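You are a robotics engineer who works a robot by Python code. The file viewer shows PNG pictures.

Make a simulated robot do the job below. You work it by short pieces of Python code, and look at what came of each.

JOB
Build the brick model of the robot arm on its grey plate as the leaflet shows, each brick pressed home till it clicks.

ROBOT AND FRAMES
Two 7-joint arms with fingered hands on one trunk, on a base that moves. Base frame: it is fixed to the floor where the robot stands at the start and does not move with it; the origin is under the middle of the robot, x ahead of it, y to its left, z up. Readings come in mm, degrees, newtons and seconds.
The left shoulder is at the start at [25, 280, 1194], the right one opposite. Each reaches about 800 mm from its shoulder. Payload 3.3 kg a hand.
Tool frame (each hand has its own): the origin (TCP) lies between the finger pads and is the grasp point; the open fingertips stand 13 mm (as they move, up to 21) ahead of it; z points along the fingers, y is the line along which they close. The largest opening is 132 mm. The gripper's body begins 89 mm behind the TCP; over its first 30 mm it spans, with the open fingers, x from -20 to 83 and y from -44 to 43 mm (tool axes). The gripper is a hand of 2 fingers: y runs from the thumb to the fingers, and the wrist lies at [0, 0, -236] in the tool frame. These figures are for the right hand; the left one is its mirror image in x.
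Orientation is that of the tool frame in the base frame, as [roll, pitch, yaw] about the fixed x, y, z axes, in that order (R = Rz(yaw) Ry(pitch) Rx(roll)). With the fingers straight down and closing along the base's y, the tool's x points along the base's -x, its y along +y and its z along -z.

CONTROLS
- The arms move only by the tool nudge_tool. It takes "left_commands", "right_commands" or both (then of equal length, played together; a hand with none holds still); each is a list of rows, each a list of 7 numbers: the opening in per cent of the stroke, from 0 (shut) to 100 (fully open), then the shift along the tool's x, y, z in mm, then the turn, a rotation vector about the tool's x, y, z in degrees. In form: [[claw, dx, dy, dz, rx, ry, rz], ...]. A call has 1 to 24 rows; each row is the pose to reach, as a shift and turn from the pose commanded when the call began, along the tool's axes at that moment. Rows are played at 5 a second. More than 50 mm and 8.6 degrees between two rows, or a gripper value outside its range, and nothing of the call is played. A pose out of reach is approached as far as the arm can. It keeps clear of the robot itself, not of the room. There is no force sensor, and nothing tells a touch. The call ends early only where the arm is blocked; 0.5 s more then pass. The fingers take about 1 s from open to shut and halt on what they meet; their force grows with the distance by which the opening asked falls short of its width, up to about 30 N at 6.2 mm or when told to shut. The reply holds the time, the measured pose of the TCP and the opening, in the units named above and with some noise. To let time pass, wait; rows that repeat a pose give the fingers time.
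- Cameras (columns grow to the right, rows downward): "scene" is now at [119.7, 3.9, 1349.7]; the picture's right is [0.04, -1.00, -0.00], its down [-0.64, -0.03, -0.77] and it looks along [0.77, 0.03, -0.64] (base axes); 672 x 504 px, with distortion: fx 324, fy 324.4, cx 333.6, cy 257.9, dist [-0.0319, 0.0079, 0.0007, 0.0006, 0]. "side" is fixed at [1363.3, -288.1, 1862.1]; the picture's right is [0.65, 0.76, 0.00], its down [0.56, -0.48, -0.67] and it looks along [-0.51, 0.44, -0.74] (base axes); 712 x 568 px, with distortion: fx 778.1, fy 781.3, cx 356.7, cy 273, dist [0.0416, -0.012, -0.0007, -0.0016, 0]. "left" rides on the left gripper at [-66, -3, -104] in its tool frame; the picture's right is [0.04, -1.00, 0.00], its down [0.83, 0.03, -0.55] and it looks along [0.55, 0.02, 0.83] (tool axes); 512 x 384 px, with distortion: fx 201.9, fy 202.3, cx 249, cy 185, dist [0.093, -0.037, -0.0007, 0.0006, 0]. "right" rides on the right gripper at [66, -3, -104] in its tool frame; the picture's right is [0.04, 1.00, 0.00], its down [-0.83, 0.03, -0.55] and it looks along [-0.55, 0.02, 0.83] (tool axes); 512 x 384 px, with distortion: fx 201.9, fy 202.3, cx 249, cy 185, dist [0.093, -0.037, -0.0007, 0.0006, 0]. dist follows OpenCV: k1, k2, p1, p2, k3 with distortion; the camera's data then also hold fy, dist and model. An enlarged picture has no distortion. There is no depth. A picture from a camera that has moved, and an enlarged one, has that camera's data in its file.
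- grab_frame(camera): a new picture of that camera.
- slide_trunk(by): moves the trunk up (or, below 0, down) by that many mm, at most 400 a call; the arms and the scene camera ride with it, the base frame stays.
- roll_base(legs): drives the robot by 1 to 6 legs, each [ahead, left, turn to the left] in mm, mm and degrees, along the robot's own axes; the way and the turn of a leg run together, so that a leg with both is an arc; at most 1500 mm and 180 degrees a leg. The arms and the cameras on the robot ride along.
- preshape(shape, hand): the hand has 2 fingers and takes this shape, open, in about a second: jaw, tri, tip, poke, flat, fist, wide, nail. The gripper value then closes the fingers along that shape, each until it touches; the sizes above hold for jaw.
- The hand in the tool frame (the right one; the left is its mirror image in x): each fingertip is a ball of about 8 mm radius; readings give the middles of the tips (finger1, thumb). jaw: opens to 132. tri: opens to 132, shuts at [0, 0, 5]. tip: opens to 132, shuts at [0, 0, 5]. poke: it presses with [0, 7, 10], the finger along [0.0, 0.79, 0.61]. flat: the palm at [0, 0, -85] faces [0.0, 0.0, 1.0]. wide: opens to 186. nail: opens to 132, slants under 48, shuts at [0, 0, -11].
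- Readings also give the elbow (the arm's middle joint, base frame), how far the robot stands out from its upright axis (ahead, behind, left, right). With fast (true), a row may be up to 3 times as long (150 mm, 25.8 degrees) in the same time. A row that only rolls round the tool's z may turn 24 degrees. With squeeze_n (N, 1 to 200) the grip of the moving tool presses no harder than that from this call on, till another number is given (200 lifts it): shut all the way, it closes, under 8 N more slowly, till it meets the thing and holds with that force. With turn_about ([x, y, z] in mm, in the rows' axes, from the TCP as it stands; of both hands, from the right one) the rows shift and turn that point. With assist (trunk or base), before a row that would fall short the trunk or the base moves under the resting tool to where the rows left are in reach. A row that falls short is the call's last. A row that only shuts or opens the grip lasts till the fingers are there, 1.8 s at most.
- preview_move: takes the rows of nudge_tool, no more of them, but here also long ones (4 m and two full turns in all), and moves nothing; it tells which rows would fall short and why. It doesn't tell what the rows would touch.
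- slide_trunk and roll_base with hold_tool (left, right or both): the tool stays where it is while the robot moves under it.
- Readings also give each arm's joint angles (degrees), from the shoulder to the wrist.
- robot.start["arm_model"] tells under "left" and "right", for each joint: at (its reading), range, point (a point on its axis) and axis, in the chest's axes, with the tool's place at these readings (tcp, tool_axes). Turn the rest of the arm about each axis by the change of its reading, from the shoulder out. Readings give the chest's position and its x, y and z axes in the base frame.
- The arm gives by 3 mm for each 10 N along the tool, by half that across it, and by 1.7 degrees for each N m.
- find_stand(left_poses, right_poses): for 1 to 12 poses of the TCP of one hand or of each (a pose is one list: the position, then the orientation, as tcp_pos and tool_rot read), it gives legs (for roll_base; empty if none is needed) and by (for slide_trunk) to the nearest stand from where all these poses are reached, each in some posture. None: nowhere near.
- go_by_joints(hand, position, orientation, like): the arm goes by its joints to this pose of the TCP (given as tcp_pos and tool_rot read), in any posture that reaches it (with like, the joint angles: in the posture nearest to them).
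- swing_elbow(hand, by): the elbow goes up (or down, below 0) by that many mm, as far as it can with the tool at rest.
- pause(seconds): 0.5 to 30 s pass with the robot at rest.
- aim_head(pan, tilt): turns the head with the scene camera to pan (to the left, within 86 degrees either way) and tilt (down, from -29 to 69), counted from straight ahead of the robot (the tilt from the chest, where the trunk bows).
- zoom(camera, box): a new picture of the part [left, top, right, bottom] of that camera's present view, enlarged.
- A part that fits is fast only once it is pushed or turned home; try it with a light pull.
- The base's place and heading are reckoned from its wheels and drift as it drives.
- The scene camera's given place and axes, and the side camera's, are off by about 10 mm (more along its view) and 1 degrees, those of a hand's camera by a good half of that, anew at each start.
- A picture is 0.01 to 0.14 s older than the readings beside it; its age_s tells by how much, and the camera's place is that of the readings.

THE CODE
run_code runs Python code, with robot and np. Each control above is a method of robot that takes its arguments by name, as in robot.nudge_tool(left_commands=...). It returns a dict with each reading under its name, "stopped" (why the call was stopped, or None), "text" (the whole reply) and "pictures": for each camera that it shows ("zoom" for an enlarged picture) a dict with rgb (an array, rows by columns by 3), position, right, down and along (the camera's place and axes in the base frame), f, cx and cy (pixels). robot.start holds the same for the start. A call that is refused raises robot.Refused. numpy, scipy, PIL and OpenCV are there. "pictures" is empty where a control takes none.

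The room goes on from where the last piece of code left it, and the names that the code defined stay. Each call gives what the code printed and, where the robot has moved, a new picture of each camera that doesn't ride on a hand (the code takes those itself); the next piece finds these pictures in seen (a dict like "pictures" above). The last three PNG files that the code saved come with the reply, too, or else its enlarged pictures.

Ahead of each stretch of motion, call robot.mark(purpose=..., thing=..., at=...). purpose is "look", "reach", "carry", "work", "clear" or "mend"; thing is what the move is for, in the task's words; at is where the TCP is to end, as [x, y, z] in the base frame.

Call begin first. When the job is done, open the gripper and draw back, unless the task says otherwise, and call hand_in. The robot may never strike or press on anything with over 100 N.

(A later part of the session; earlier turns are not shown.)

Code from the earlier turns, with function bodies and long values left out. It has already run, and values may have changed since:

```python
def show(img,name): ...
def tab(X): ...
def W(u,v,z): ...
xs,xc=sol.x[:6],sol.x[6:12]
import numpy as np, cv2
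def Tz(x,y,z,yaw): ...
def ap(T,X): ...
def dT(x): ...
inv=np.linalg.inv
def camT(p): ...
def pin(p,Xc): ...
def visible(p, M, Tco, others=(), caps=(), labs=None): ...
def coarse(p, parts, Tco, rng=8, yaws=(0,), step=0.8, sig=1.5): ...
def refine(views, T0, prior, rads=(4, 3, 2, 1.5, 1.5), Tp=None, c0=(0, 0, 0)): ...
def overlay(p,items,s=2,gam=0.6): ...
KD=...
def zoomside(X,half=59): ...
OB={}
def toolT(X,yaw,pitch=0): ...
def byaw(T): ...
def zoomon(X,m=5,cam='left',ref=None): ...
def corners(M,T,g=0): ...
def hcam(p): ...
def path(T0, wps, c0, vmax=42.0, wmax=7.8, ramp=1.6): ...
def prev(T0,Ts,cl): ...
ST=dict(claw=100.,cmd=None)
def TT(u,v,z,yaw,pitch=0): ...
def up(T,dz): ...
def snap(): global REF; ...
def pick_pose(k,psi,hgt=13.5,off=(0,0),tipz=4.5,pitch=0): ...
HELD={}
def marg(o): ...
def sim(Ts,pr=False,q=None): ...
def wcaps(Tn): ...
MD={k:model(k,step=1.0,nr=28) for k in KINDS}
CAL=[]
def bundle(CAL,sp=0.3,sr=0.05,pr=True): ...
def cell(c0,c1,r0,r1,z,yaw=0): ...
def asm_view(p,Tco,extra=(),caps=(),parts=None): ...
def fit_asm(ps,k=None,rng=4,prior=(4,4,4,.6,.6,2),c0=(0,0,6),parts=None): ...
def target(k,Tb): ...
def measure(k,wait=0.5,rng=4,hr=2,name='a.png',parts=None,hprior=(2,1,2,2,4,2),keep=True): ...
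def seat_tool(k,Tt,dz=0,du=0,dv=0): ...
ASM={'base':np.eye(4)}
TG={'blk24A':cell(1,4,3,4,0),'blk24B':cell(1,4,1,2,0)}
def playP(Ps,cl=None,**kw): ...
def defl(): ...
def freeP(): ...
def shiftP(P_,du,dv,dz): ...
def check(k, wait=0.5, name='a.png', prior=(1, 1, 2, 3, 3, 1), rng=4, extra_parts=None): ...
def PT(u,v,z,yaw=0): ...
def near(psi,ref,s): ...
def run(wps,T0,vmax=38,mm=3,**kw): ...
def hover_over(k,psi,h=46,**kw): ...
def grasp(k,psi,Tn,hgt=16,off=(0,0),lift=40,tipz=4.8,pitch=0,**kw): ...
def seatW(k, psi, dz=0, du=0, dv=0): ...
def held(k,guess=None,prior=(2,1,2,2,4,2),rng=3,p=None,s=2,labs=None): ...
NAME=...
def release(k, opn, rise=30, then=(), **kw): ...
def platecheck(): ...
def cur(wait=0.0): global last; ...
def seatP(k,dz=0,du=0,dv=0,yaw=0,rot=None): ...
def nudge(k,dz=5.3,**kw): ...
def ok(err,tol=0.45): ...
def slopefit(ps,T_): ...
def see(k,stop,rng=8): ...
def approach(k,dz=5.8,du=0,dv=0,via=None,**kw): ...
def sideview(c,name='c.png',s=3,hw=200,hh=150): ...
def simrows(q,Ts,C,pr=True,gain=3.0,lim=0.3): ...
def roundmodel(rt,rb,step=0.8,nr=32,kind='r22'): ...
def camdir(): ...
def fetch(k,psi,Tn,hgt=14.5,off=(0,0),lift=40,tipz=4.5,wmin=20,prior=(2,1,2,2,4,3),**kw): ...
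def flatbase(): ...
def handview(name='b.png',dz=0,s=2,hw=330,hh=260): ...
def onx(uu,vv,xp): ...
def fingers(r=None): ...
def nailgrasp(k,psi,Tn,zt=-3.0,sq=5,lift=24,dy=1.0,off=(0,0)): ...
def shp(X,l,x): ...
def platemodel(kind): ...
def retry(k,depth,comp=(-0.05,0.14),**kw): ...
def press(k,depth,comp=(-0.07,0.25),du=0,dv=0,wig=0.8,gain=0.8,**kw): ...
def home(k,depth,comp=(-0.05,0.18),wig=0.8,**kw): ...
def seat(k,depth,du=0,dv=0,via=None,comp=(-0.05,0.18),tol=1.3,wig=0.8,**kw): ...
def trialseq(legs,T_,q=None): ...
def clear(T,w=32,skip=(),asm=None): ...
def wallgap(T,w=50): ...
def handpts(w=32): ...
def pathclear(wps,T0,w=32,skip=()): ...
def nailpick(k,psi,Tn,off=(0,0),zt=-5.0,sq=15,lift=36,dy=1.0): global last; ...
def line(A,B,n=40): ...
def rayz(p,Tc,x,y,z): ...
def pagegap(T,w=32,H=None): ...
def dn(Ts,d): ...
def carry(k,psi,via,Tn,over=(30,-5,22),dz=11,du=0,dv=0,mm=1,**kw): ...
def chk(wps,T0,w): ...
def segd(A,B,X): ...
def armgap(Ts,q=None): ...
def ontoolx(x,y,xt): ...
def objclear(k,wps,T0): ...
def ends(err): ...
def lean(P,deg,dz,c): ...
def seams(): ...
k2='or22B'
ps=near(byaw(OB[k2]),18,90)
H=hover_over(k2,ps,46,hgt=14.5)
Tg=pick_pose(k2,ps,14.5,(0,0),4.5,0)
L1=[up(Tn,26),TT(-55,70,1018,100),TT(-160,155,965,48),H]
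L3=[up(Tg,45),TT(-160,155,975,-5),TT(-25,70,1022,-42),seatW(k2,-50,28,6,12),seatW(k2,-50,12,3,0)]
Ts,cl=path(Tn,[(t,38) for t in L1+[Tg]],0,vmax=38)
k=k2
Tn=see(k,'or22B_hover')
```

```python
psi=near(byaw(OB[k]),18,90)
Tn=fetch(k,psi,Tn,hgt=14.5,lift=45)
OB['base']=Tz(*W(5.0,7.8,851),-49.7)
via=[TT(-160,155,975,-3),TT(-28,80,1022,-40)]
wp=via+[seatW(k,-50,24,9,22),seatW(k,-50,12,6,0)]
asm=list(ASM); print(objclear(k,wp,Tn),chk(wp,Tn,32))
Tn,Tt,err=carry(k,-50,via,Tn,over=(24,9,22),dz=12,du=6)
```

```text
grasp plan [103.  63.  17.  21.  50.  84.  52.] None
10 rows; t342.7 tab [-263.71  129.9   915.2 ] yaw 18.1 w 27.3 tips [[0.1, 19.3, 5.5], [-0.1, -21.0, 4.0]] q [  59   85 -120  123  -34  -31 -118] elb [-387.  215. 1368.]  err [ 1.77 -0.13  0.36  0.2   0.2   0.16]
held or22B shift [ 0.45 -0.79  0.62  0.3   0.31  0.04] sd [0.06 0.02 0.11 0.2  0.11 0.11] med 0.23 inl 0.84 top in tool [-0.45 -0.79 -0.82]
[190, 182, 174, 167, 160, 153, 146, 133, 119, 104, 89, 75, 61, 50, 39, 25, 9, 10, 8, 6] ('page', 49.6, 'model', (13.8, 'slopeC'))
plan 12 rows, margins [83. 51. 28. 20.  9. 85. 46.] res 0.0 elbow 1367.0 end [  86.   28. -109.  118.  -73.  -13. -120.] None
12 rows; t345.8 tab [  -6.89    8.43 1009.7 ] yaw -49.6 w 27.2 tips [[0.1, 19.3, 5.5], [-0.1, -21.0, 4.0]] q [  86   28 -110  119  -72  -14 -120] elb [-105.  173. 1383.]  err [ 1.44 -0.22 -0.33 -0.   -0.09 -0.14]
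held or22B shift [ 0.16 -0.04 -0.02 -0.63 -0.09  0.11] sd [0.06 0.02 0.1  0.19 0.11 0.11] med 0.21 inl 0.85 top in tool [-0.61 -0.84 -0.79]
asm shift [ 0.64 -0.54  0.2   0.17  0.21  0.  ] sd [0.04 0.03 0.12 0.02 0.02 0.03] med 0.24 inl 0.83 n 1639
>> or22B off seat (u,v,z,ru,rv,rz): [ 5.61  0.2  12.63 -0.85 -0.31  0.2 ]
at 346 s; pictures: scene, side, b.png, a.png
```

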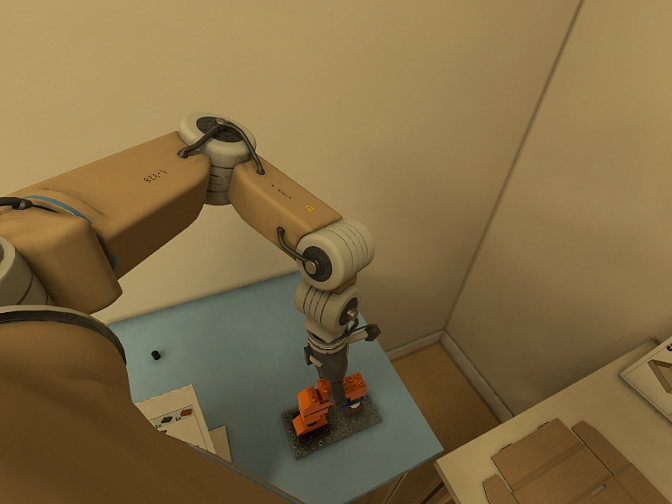

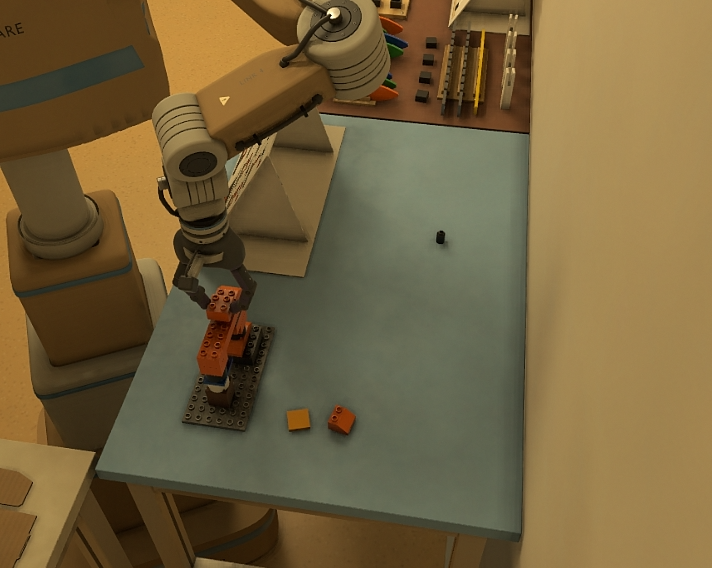

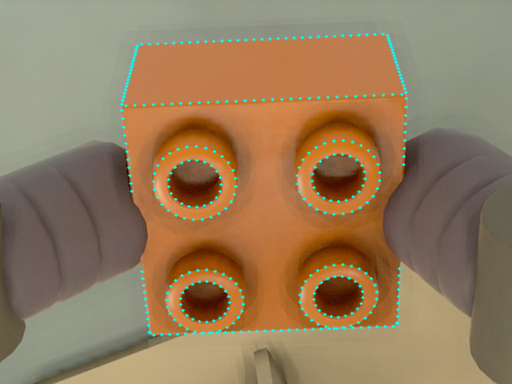

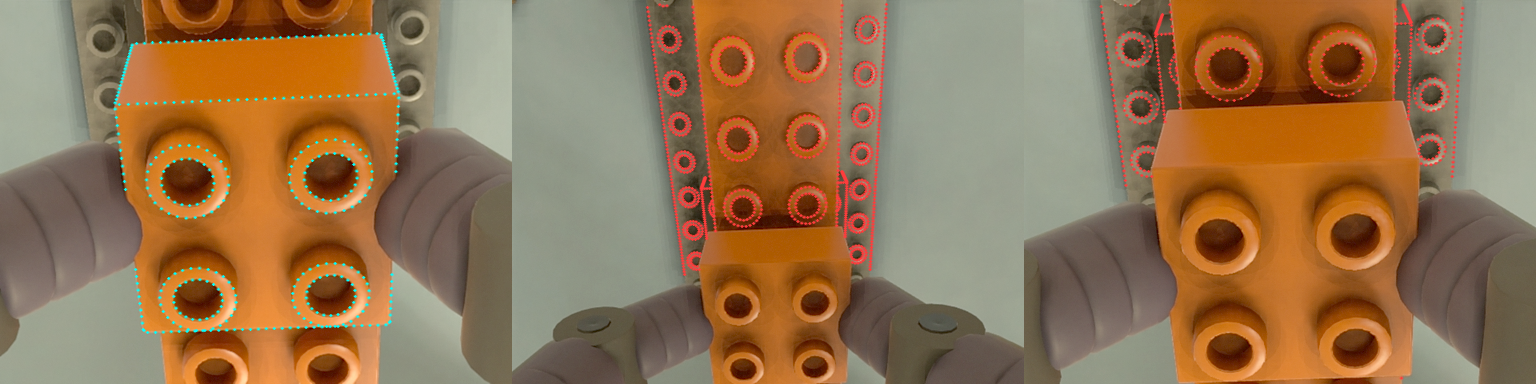

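```python
err=seat(k,8.5,du=0.6,via=[(9.0,2.6,0)],comp=(-0.06,0.12),wig=0.7)
sideview(TG[k][:3,3])
```

```text
2 rows; t347.0 tab [ -10.52    8.64 1004.1 ] yaw -50.0 w 27.2 tips [[0.1, 19.3, 5.5], [-0.1, -21.0, 4.0]] q [  87   28 -112  120  -71  -15 -119] elb [ -97.  171. 1377.]  err [-0.1   0.46 -0.69 -0.15 -0.08  0.15]
held or22B shift [ 0.   -0.01  0.   -0.1  -0.01  0.02] sd [0.06 0.02 0.1  0.19 0.11 0.1 ] med 0.21 inl 0.83 top in tool [-0.61 -0.84 -0.8 ]
asm shift [ 0.49  0.99  0.21 -0.09 -0.    0.04] sd [0.03 0.03 0.11 0.02 0.02 0.03] med 0.23 inl 0.84 n 1698
>> or22B off seat (u,v,z,ru,rv,rz): [ 0.6   0.57  5.82 -0.14 -0.32 -0.11]
   tool minus command (u,v,z): [0.25 0.55 0.02] rot [ 0.21 -0.01 -0.13] plate [  5.68   8.46 851.36] -49.65
9 rows; t349.6 tab [-11.49   6.44 995.7 ] yaw -49.9 w 27.8 tips [[-0.4, 20.4, 5.0], [-0.6, -21.5, 3.1]] q [  85   28 -113  118  -70  -16 -120] elb [ -98.  171. 1374.]  err [ 0.37 -3.72 -6.4  -0.12 -0.17 -0.04]
held or22B shift [-0.09  0.28  1.45 -0.01  0.77  0.1 ] sd [0.06 0.02 0.11 0.21 0.12 0.11] med 0.25 inl 0.83 top in tool [-0.52 -0.55 -2.25]
asm shift [ 0.53 -0.14 -0.25  0.   -0.03 -0.07] sd [0.03 0.03 0.09 0.02 0.02 0.03] med 0.26 inl 0.83 n 1737
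>> or22B off seat (u,v,z,ru,rv,rz): [-0.47 -0.07 -0.75 -0.11  0.33 -0.04]
   tool minus command (u,v,z): [ 0.36 -1.35  6.3 ] rot [ 0.04 -0.12 -0.03] plate [  6.27   8.3  851.12] -49.72
at 350 s; pictures: scene, side, b.png, a.png, c.png
```

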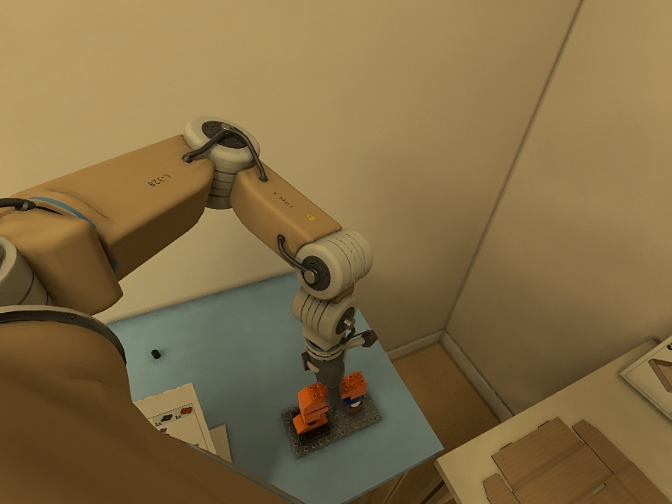

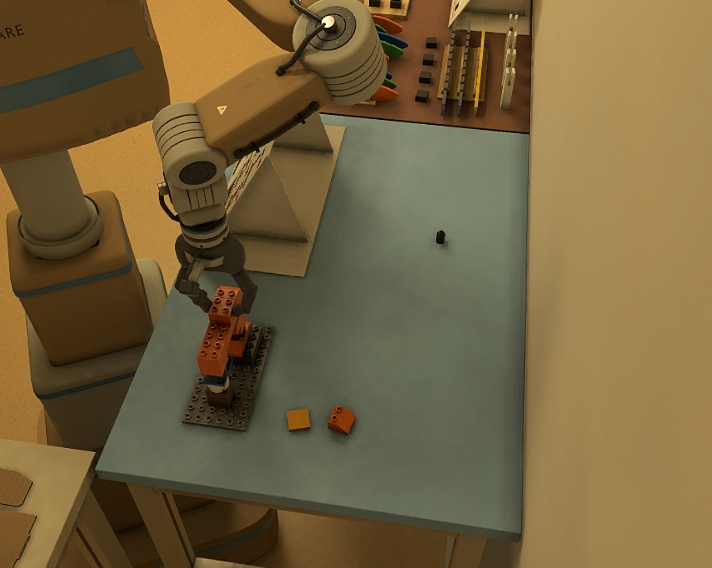

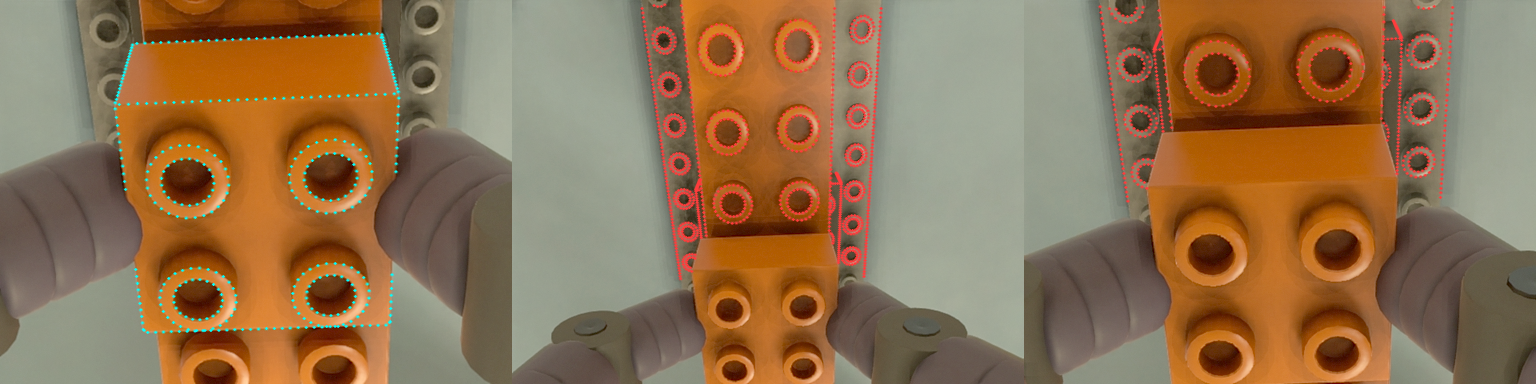

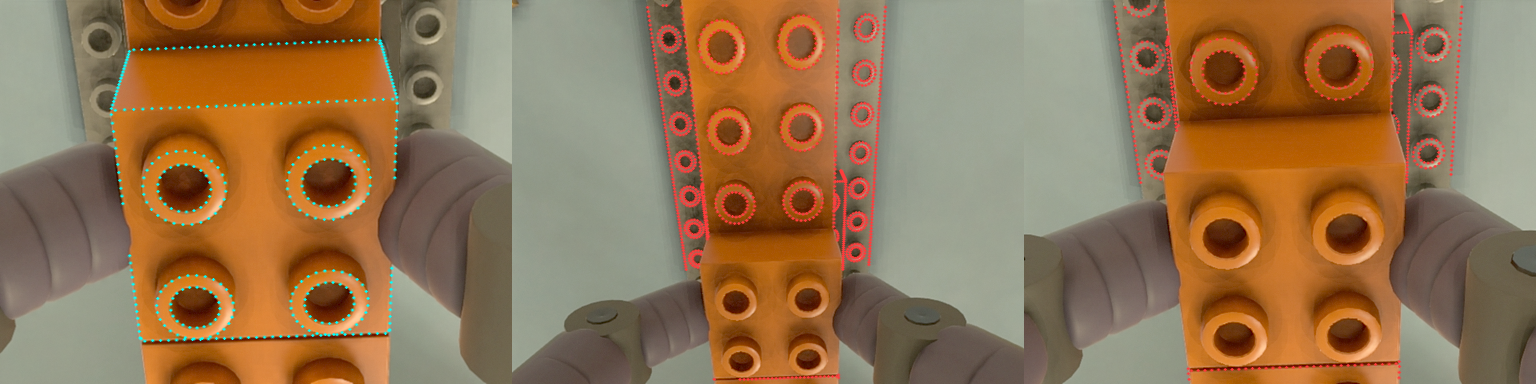

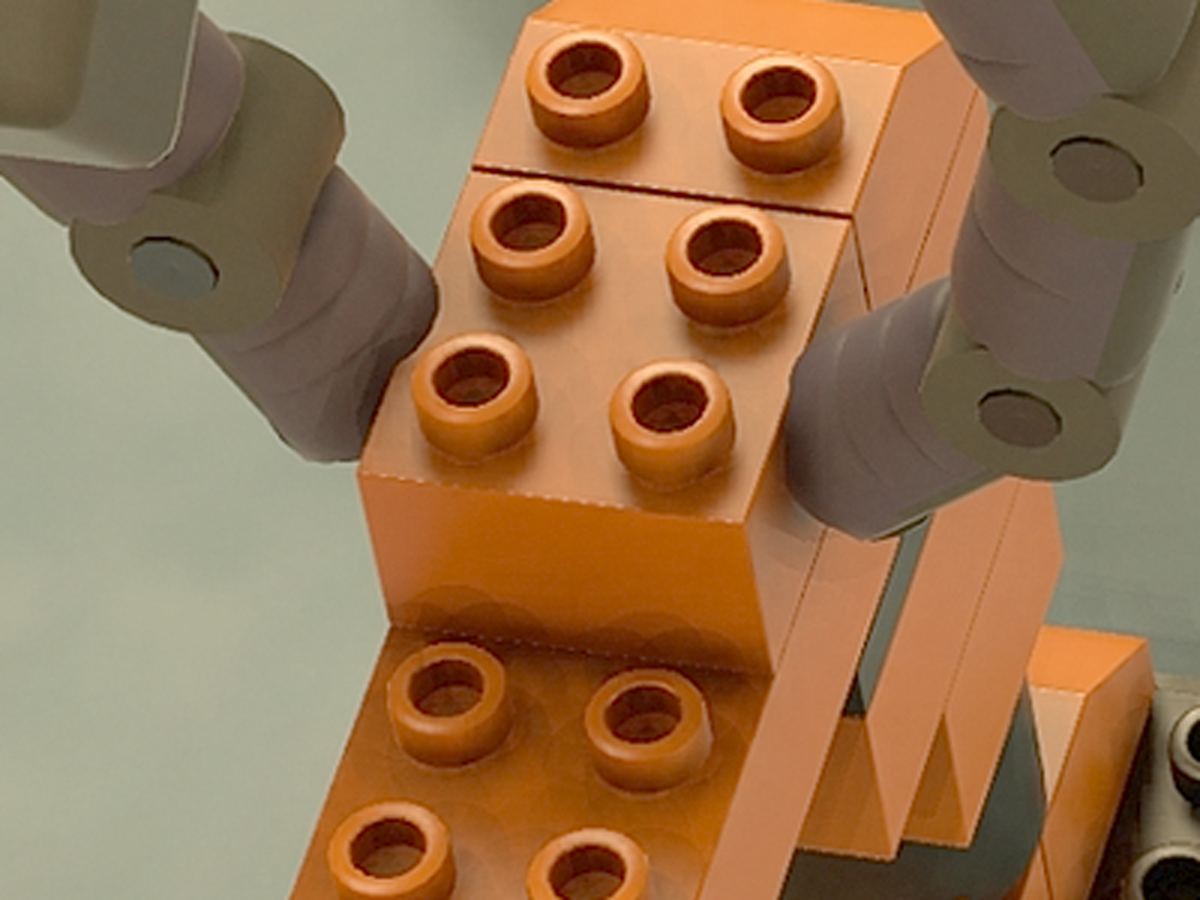

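```python
Tn=snap(); k2='slopeD'; ps=near(byaw(OB[k2]),28,360); asm=list(ASM)+[k]
H=hover_over(k2,ps,46,hgt=13.5,off=(-2,0))
v1=TT(10,70,1030,-28); v2=TT(50,160,970,12)
print(chk([v1,v2,H],up(Tn,37),50))
r=release(k,34,rise=36,then=[(v1,36)])
k=k2; psi=ps
robot.mark(purpose="reach",thing=NAME[KD[k]],at=[float(x) for x in pick_pose(k,psi,13.5,(-2,0))[:3,3]])
r=run([(v2,38),(H,38)],ST['cmd'],mm=1)
Tn=see(k,'slopeD_hover')
```

```text
('page', 163.2, 'model', (16.0, 'or22B'))
release plan [77. 51. 34. 22. 13. 99. 50.] None
9 rows; t352.4 tab [   7.34   69.04 1028.1 ] yaw -27.8 w 47.4 tips [[0.1, 30.7, 4.2], [0.0, -31.8, 5.1]] q [  93   35 -113  113  -70   -6 -110] elb [-128.  192. 1408.]  err [ 2.83  0.08  1.9  -0.3   0.   -0.2 ]
plan 9 rows, margins [ 77.  50.  33.  33.  15. 110.  62.] res 0.1 elbow 1326.0 end [  76.   27. -114.   58.  -57.    5.  -97.] None
9 rows; t354.6 tab [ 64.13 190.76 913.8 ] yaw 28.1 w 50.7 tips [[0.2, 32.8, 5.7], [0.4, -33.4, 5.2]] q [  75   28 -112   59  -58    3  -97] elb [-112.  166. 1330.]  err [ 2.19  0.8   0.2  -0.    0.   -0.44]
pose err [-0.27  0.68 -0.14  0.13 -0.05 -0.25]
slopeD at [ 65.47 194.22 849.91] yaw 27.76 moved [-0.59 -0.   -0.08] med 0.27 inl 0.75
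at 355 s; pictures: scene, side, c.png
```

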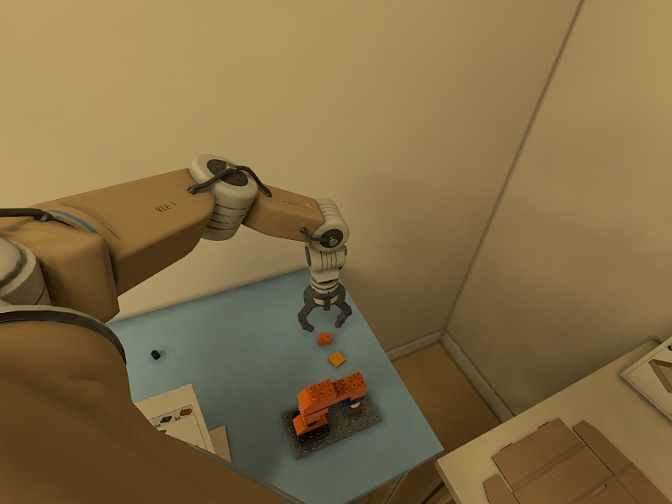

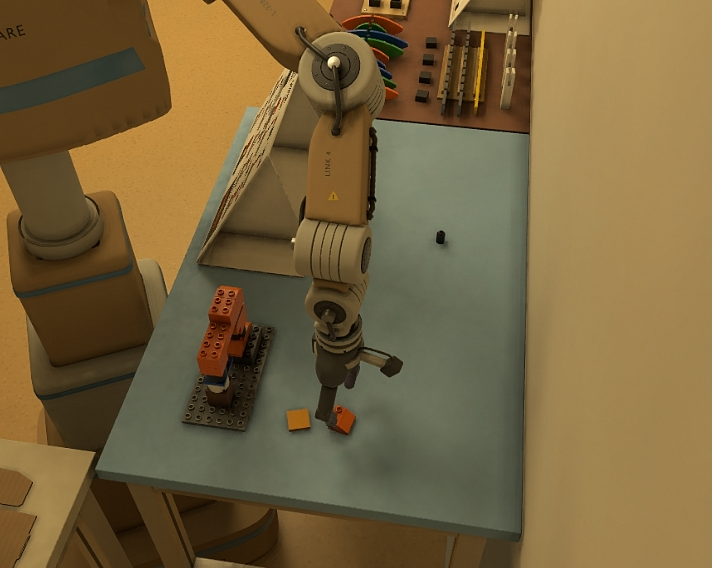

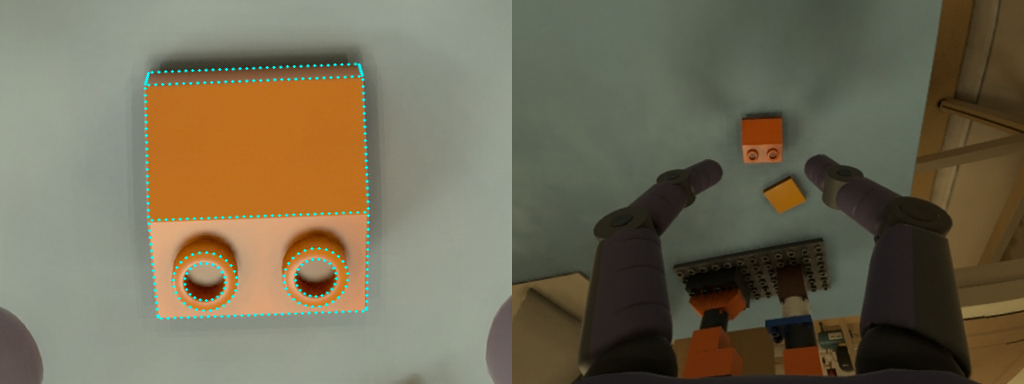

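```python
psi=near(byaw(OB[k]),28,360)
Tn=fetch(k,psi,Tn,hgt=13.5,off=(-2,0),lift=45)
OB['base']=Tz(*W(5.6,8.0,851),-49.7)
via=[TT(56,160,978,2),TT(40,85,1020,-35)]
wp=via+[seatW(k,-50,24,9,22),seatW(k,-50,12,6,0)]
asm=list(ASM); print(objclear(k,wp,Tn),chk(wp,Tn,32),byaw(seatW(k,-50)@HELD[k]))
Tn,Tt,err=carry(k,-50,via,Tn,over=(24,9,22),dz=12,du=6)
```

```text
grasp plan [ 95.  45.  32.  42.  26. 107.  71.] None
10 rows; t359.0 tab [ 62.63 190.86 912.8 ] yaw 27.4 w 27.3 tips [[0.2, 22.2, 4.9], [0.0, -19.0, 4.1]] q [  75   28 -112   58  -58    3  -97] elb [-109.  166. 1325.]  err [ 1.91  2.02  0.11 -0.3  -0.2   0.36]
held slopeD shift [-0.21  1.37  2.1  -0.85  1.07 -0.13] sd [0.08 0.03 0.12 0.32 0.26 0.2 ] med 0.20 inl 0.73 top in tool [-1.79  1.37 -3.3 ]
[150, 143, 135, 124, 113, 100, 87, 74, 61, 46, 29, 14, 9, 7, 6] ('page', 189.1, 'model', (12.0, 'or28')) -49.70000000000001
plan 13 rows, margins [ 77.  45.  32.  32.  17. 105.  45.] res 0.0 elbow 1330.0 end [  90.   22. -115.  112.  -67.  -10. -121.] None
13 rows; t362.1 tab [  27.72    3.95 1008.1 ] yaw -49.1 w 28.0 tips [[0.2, 22.2, 4.9], [0.0, -19.0, 4.1]] q [  91   22 -116  112  -66  -10 -120] elb [ -75.  153. 1398.]  err [-1.88 -2.6  -1.25  0.24  0.07 -0.47]
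held slopeD shift [ 0.05 -0.24  0.23  0.25 -0.46  0.02] sd [0.09 0.04 0.12 0.35 0.23 0.23] med 0.27 inl 0.71 top in tool [-1.85  1.13 -3.53]
asm shift [-0.11 -0.02 -0.75  0.02  0.22  0.14] sd [0.03 0.03 0.1  0.02 0.02 0.03] med 0.23 inl 0.84 n 1997
>> slopeD off seat (u,v,z,ru,rv,rz): [ 7.82 -1.66 12.72 -0.18 -0.54  0.39]
at 363 s; pictures: scene, side, b.png, a.png
```

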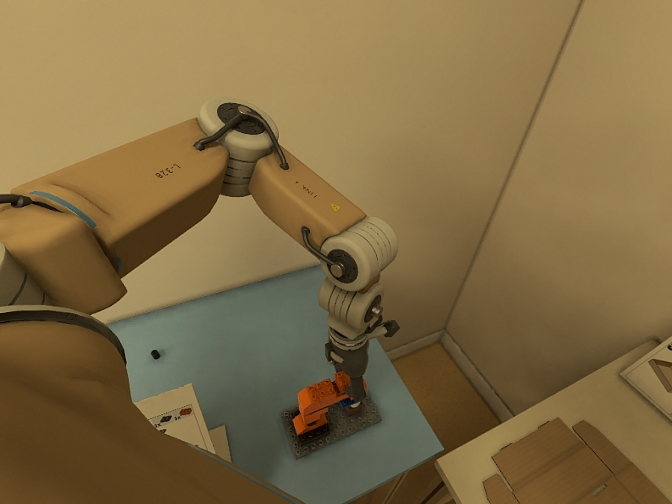

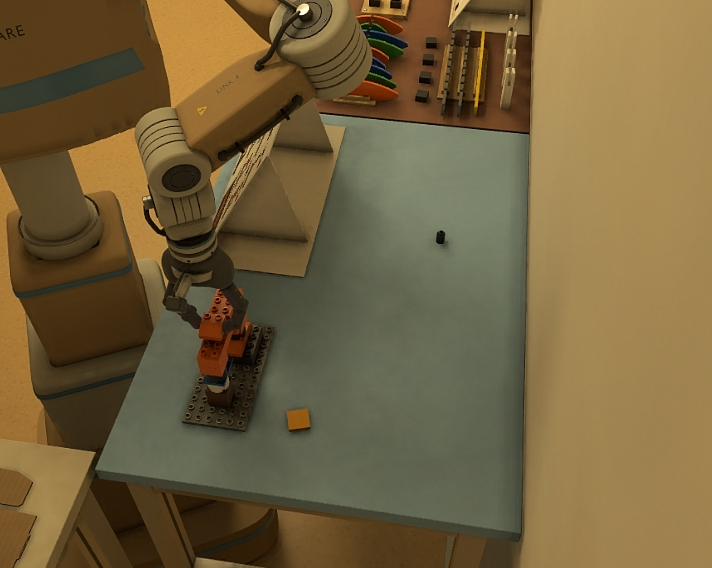

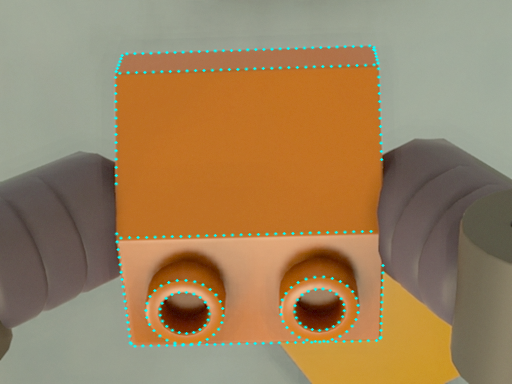

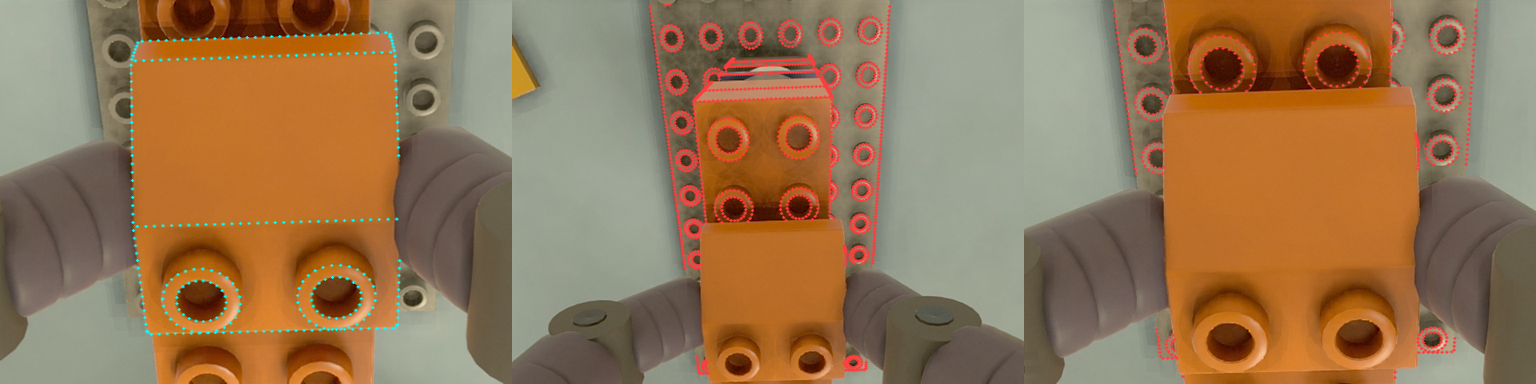

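```python
err=seat(k,8.5,du=0.6,via=[(9.0,3.0,-0.4)],comp=(-0.06,0.10),wig=0.7)
sideview(TG[k][:3,3])
```

```text
2 rows; t363.2 tab [ 19.16   5.49 999.9 ] yaw -49.6 w 28.0 tips [[0.2, 22.2, 4.9], [0.0, -19.0, 4.1]] q [  90   23 -116  113  -66  -12 -120] elb [ -79.  153. 1396.]  err [ 0.7  -1.36 -0.25 -0.46 -0.18  0.14]
held slopeD shift [-0.   -0.02  0.01 -0.29 -0.05  0.06] sd [0.08 0.03 0.12 0.33 0.22 0.22] med 0.20 inl 0.71 top in tool [-1.85  1.12 -3.55]
asm shift [-0.11  0.78  2.15  0.04 -0.03 -0.06] sd [0.03 0.03 0.09 0.02 0.02 0.03] med 0.23 inl 0.84 n 2082
>> slopeD off seat (u,v,z,ru,rv,rz): [-0.08  0.31  5.3  -0.06 -0.74 -0.02]
   tool minus command (u,v,z): [-0.38  0.32 -0.53] rot [ 0.41 -0.15 -0.08] plate [  4.96   8.88 852.45] -49.63
9 rows; t365.9 tab [ 19.68   5.17 992.2 ] yaw -49.7 w 28.7 tips [[0.4, 22.0, 4.5], [0.0, -19.0, 4.1]] q [  89   23 -117  111  -65  -12 -122] elb [ -78.  152. 1386.]  err [-0.94 -3.18 -4.73  0.39  0.22  0.09]
held slopeD shift [-0.12 -0.1   1.13  0.06  0.55  0.16] sd [0.08 0.04 0.11 0.33 0.22 0.23] med 0.27 inl 0.75 top in tool [-1.75  1.04 -4.68]
asm shift [ 0.25 -0.59 -2.24  0.06  0.1  -0.05] sd [0.03 0.03 0.09 0.02 0.02 0.03] med 0.25 inl 0.81 n 2123
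>> slopeD off seat (u,v,z,ru,rv,rz): [-0.47 -0.17 -0.31 -0.35  0.39  0.07]
   tool minus command (u,v,z): [ 0.58 -0.79  7.07] rot [-0.35  0.09 -0.07] plate [  4.97   8.43 850.23] -49.67
at 366 s; pictures: scene, side, b.png, a.png, c.png
```

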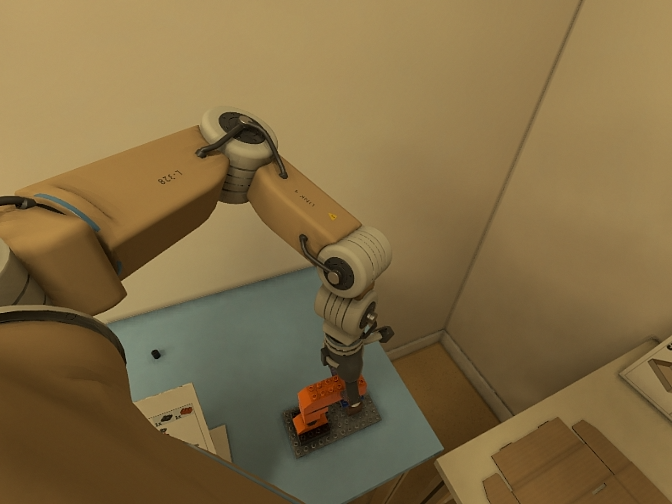

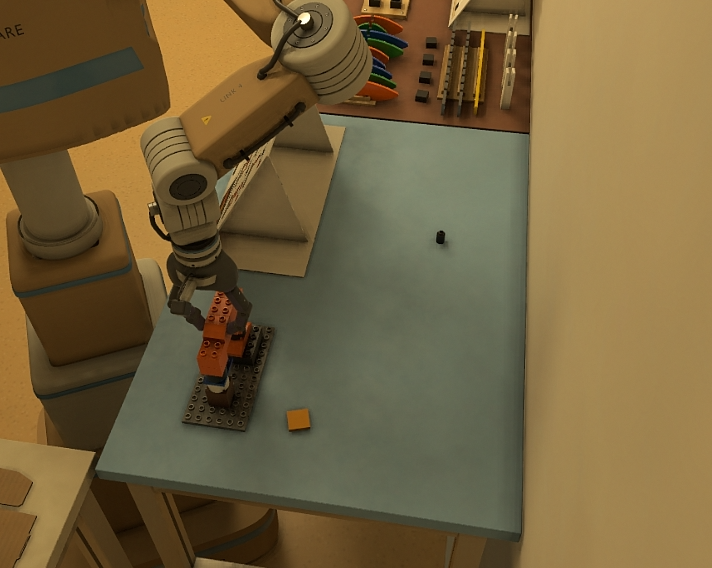

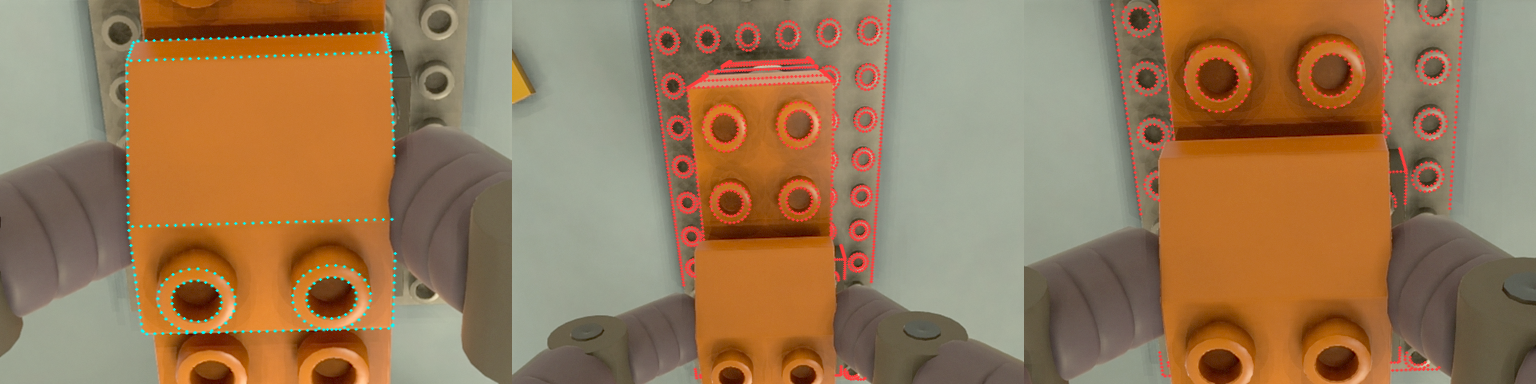

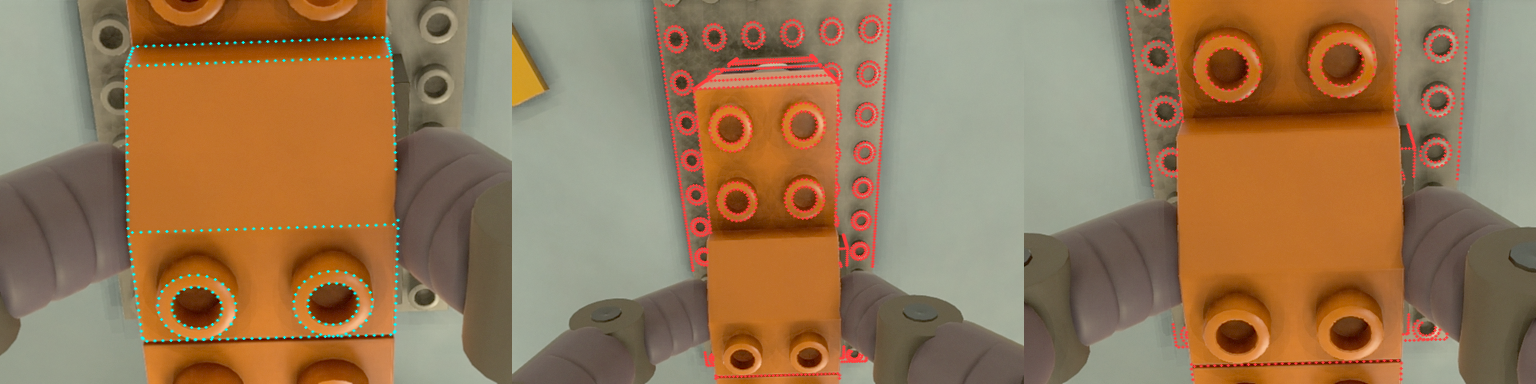

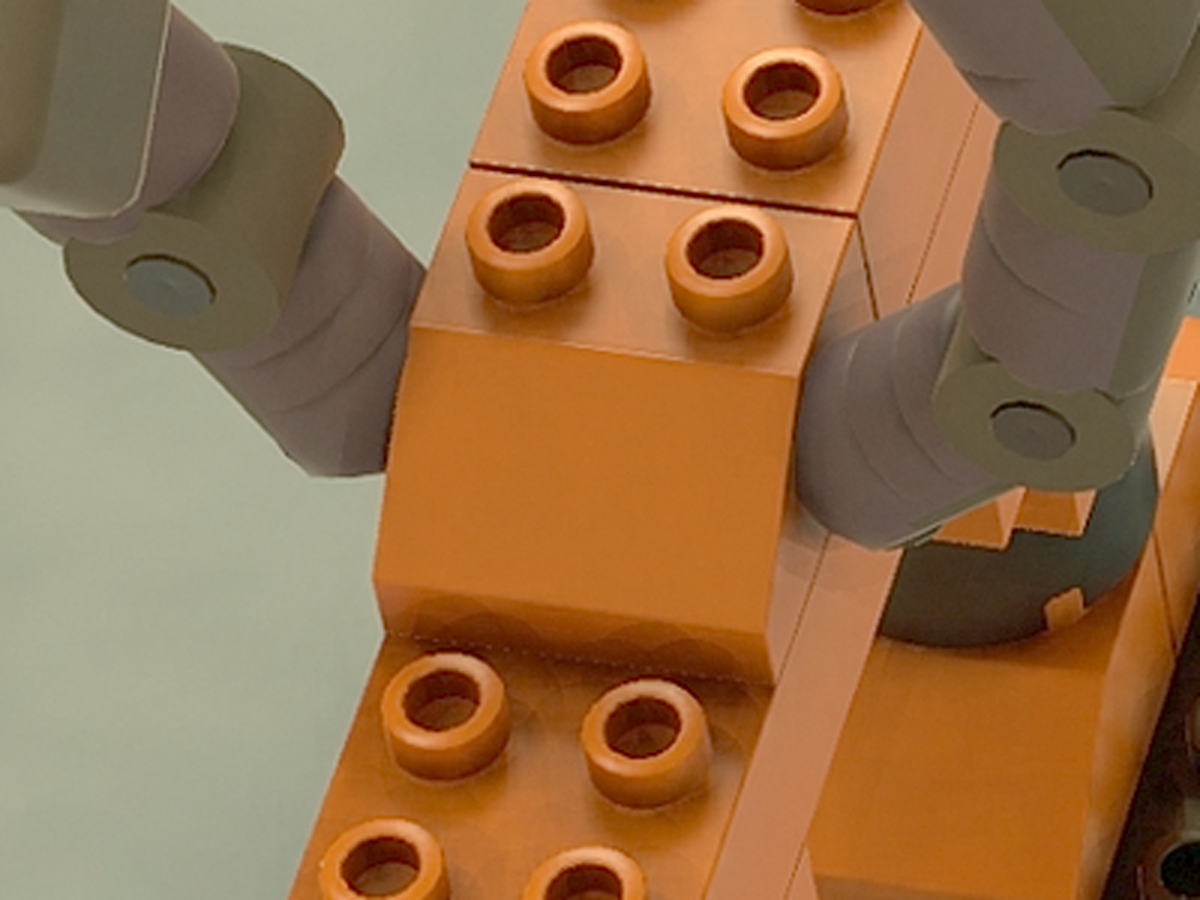

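```python
Tn=snap(); k2='yellow'; ps=near(byaw(OB[k2]),-31,90); asm=list(ASM)+[k]
Tg=toolT(ap(OB[k2],[0,0,-5]),ps); H=up(Tg,55)
v1=TT(42,70,1032,-42); v2=TT(70,130,985,ps)
print(chk([v1],up(Tn,37),50),chk([v2,H],v1,120))
r=release(k,34,rise=36,then=[(v1,36)])
k=k2; psi=ps
robot.mark(purpose="reach",thing=NAME[KD[k]],at=[float(x) for x in Tg[:3,3]])
last=robot.preshape(shape='nail',hand='left'); ST['claw']=32
r=run([(v2,32),(H,32)],ST['cmd'],mm=1,vmax=26)
Tn=see(k,'yellow_hover'); print(last['left_grip_width'],last['left_fingertips'])
```

```text
('page', 191.7, 'model', (15.8, 'slopeD')) ('page', 217.3, 'model', (20.9, 'slopeD'))
release plan [ 75.  46.  30.  30.  16. 104.  44.] None
9 rows; t368.8 tab [  40.71   66.81 1031.5 ] yaw -42.2 w 45.7 tips [[-0.5, 31.0, 5.5], [-0.8, -32.3, 4.7]] q [  95   30 -116  105  -66   -2 -128] elb [-109.  178. 1424.]  err [ 1.7 -3.   0.5  0.5  0.1  0.2]
plan 9 rows, margins [ 75.  45.  25.  42.  18. 112.  30.] res 0.0 elbow 1329.0 end [  77.   22. -122.   66.  -52.    2. -142.] None
9 rows; t371.9 tab [ 73.19 127.06 900.3 ] yaw -31.4 w 45.6 tips [[-0.8, 29.3, -11.3], [0.2, -30.9, -10.2]] q [  77   22 -122   68  -51    2 -141] elb [ -89.  151. 1330.]  err [ 0.06 -2.93 -0.3   0.1  -0.2   0.25]
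pose err [ 0.52 -0.97 -1.57  0.24 -0.11  0.05]
yellow at [ 69.28 128.42 849.64] yaw 58.84 moved [-3.08  1.38 -0.36] med 0.20 inl 0.47
38.3 [[0.3, 27.7, -11.2], [0.2, -29.3, -11.5]]
at 372 s; pictures: scene, side, c.png
```

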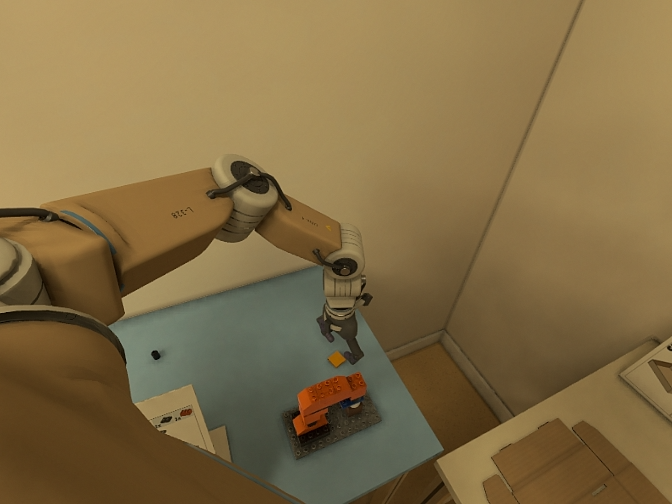

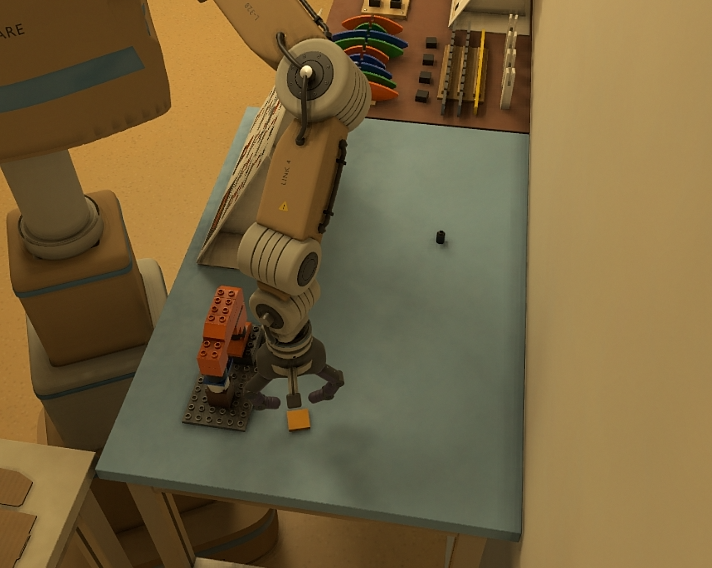

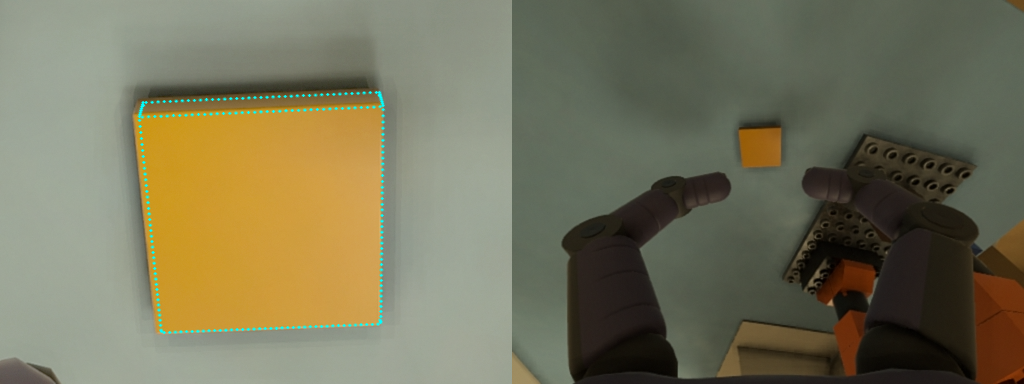

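```python
M=MD['tile']; print(M['a'],M['h'])
p=zoomon(corners(M,OB[k],4),ref=REF); Tcw=inv(hcam(p)); ims=[]
for z0 in(1.5,3.5):
    T=up(OB[k],z0); T0=T.copy()
    for rads in((8,6,4),(4,3,2),(2,1.5,1.5)):
        i=visible(p,M,Tcw@T); T,inf=refine([(p,Tcw,M['pts'][i],M['tan'][i])],T,(5,5,5,.01,.01,5),rads=rads,Tp=T0,c0=(0,0,M['h']))
    print(z0,tab(T[:3,3]),byaw(T),inf['med'],inf['inl'],inf['sd']); ims.append(overlay(p,[(ap(Tcw@T,M['pts'][i][::2]),(0,255,255))],s=1)); Tbest=T
show(np.hstack(ims+[p['rgb']]),'a.png')
```

```text
15.65 6.4
1.5 [ 70.83 129.33 853.2 ] 58.82155979717723 0.18535745588480906 0.7175925925925926 [0.02 0.07 0.18 0.01 0.01 0.12]
3.5 [ 69.04 128.74 853.24] 58.84091225439647 0.11258264412599328 0.5879629629629629 [0.02 0.08 0.23 0.01 0.01 0.13]
at 372 s; pictures: a.png
```

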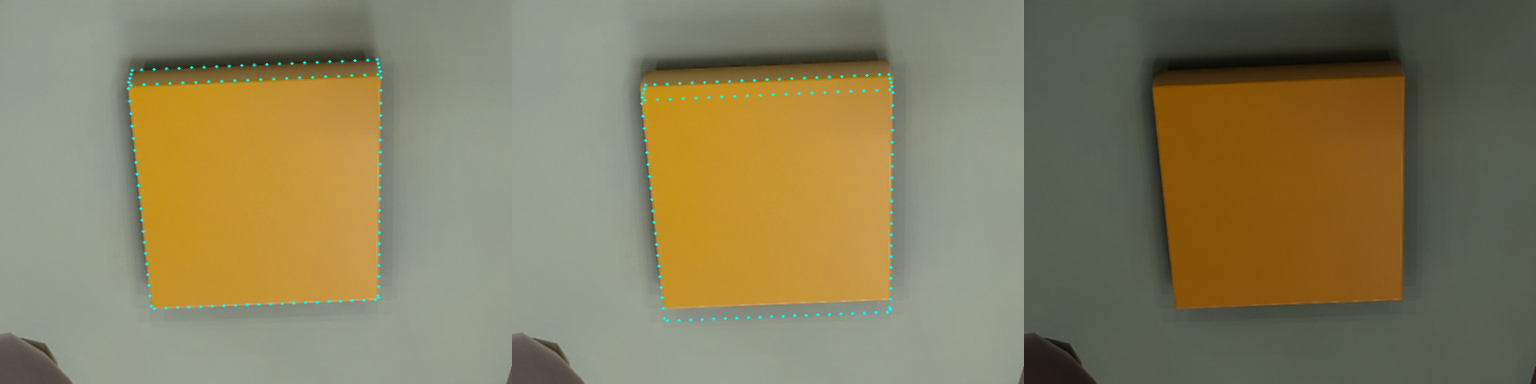

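```python
T=up(OB[k],1.5); T0=T.copy()
for rads in((8,6,4),(4,3,2),(2,1.5,1.5)):
    i=visible(p,M,Tcw@T); T,inf=refine([(p,Tcw,M['pts'][i],M['tan'][i])],T,(5,5,5,.01,.01,5),rads=rads,Tp=T0,c0=(0,0,M['h']))
Ttile=T; print(tab(T[:3,3]))
B0=Tz(*W(5.3,8.2,851),-49.67); Mb=MD['base']
pb=zoomon(ap(B0,[[x,y,6] for x in(50,100) for y in(-48,52)]),ref=REF,m=0); Tcb=inv(hcam(pb))
cp=[(ap(Tcb,A),ap(Tcb,B),r_+2) for A,B,r_ in wcaps(Tn)]; oth=[(MD[KD[o]],Tcb@B0@ASM[o]) for o in ASM if o!='base']
i=visible(pb,Mb,Tcb@B0,oth,cp); Tco,b=coarse(pb,[(Mb['pts'][i],Mb['tan'][i])],Tcb@B0,rng=6,yaws=(-1,0,1),step=0.6)
Tb=inv(Tcb)@Tco
for rads in((6,4,3),(3,2,1.5)):
    i=visible(pb,Mb,Tcb@Tb,oth,cp); Tb,inf=refine([(pb,Tcb,Mb['pts'][i],Mb['tan'][i])],Tb,(5,5,5,.3,.3,3),rads=rads,Tp=B0,c0=(80,0,6))
print('plate',tab(Tb[:3,3]),'near corner',tab(ap(Tb,[[90,45,0]])[0]),inf['med'],inf['inl'],inf['sd'])
im1=overlay(pb,[(ap(Tcb@Tb,Mb['pts'][i]),(0,255,255))],s=1)
# side camera: best half-size at the known table height
ps_=zoomside(W(67,126,853)); Tcs=inv(camT(ps_)@dT(xs))
for a in(15.5,15.65,15.8,15.95):
    P_=M['pts']*[a/15.65,a/15.65,1]; T=Tz(*W(70,129,849),58.8); i=visible(ps_,M,Tcs@T)
    Tco,b=coarse(ps_,[(P_[i],M['tan'][i])],Tcs@T,rng=6,yaws=(0,),step=0.4); T=inv(Tcs)@Tco
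    T,inf=refine([(ps_,Tcs,P_[i],M['tan'][i])],T,(5,5,.01,.01,.01,5),rads=(3,2,1.5)); print(a,tab(T[:3,3]),'med %.3f inl %.2f'%(inf['med'],inf['inl']))
show(im1,'a.png')
```

```text
[ 70.83 129.33 853.2 ]
plate [  4.78   6.97 851.4 ] near corner [ 94.7   52.13 851.22] 0.35713332434639405 0.7327102803738318 [0.07 0.22 0.23 0.11 0.16 0.06]
15.5 [ 69.08 125.13 849.  ] med 0.190 inl 0.74
15.65 [ 68.94 125.26 849.  ] med 0.220 inl 0.86
15.8 [ 68.74 125.31 849.  ] med 0.190 inl 0.84
15.95 [ 68.54 125.43 849.  ] med 0.161 inl 0.65
at 372 s; pictures: a.png
```

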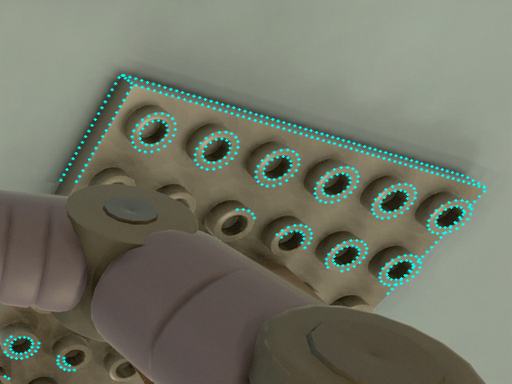

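```python
def halfsize(c):
    k_=c['k']; M_=MD[KD[k_]]; p_=c['p']; Tc=inv(hcam(p_))
    from scipy.optimize import least_squares
    X=c['X']; wall=(np.abs(X[:,0])>M_['a']-0.05)|(np.abs(X[:,1])>M_['b']-0.05); top=X[:,2]>M_['h']-0.1
    T0=c.get('T',None)
    return X,wall,top
for c in CAL[-9:]:
    print(c['k'],c['stop'],np.shape(c['X']),np.shape(c['q']),np.shape(c['n']),np.round(c['X'][:2],1).tolist(),np.round(c['q'][:2],1).tolist())
```

```text
blue white_hover (350, 3) (350, 2) (350, 2) [[-11.4, -7.5, 10.8], [-11.6, -6.7, 10.8]] [[349.1, 176.4], [348.6, 182.4]]
blue blue_hover (538, 3) (538, 2) (538, 2) [[-11.4, -7.5, 10.8], [-11.6, -6.7, 10.8]] [[312.7, 279.7], [307.6, 280.7]]
roundB roundB_hover (286, 3) (286, 2) (286, 2) [[-3.9, -5.8, 23.5], [-4.4, -5.1, 23.5]] [[300.1, 196.2], [303.6, 201.9]]
or22C or22C_hover (321, 3) (321, 2) (321, 2) [[-3.4, -7.5, 23.5], [-3.7, -6.5, 23.5]] [[317.6, 254.0], [310.5, 255.8]]
or28 or28_hover (1178, 3) (1178, 2) (1178, 2) [[-51.4, -7.5, 23.5], [-52.1, -5.6, 23.5]] [[422.1, 173.7], [420.6, 180.1]]
slopeC slopeC_hover (252, 3) (252, 2) (252, 2) [[-3.4, -7.5, 23.5], [-3.7, -6.5, 23.5]] [[321.2, 257.9], [314.1, 259.3]]
or22B or22B_hover (338, 3) (338, 2) (338, 2) [[-3.4, -7.5, 23.5], [-3.7, -6.5, 23.5]] [[321.1, 262.4], [314.0, 264.2]]
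slopeD slopeD_hover (253, 3) (253, 2) (253, 2) [[-3.4, -7.5, 23.5], [-3.7, -6.5, 23.5]] [[311.5, 248.3], [304.4, 249.9]]
yellow yellow_hover (114, 3) (114, 2) (114, 2) [[-15.2, -15.6, 0.4], [-10.4, -15.6, 0.4]] [[375.9, 91.3], [339.4, 93.1]]
at 372 s; pictures: none, as the robot has not moved
```

```python
from scipy.optimize import least_squares
for c in CAL[-14:]:
    k_=c['k']; kd=KD[k_]
    if kd not in('b22','p22','p23','b23'): continue
    M_=MD[kd]; p_=c['p']; Tc=inv(hcam(p_)); X=c['X']; wy=np.abs(X[:,1])>M_['b']-0.06; wx=np.abs(X[:,0])>M_['a']-0.06
    T0=OB[k_] if c['stop'].startswith(k_) else None
    if T0 is None: continue
    rr=np.hypot((np.abs(X[:,0])+(8 if kd in('p23','b23') else 0))%16-8,np.abs(X[:,1])-8); st=~(wx|wy); 
    def res(x):
        Y=X.copy(); Y[wx,0]+=np.sign(X[wx,0])*x[4]; Y[wy,1]+=np.sign(X[wy,1])*x[4]
        q=pin(p_,ap(Tc@T0@Tz(x[0],x[1],x[2],x[3]),Y)); return ((q-c['q'])*c['n']).sum(1)*np.sqrt(c['w'])
    s=least_squares(res,np.zeros(5),loss='soft_l1',f_scale=0.4); print(k_,s.x.round(2),'half',round(M_['b']+s.x[4],3))
```

```text
Traceback (most recent call last):
  File "code150", line 6, in <module>
    T0=OB[k_] if c['stop'].startswith(k_) else None
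                 ^^^^^^^^^^^^^^^^^^^^
AttributeError: 'int' object has no attribute 'startswith'
at 372 s; pictures: none, as the robot has not moved
```

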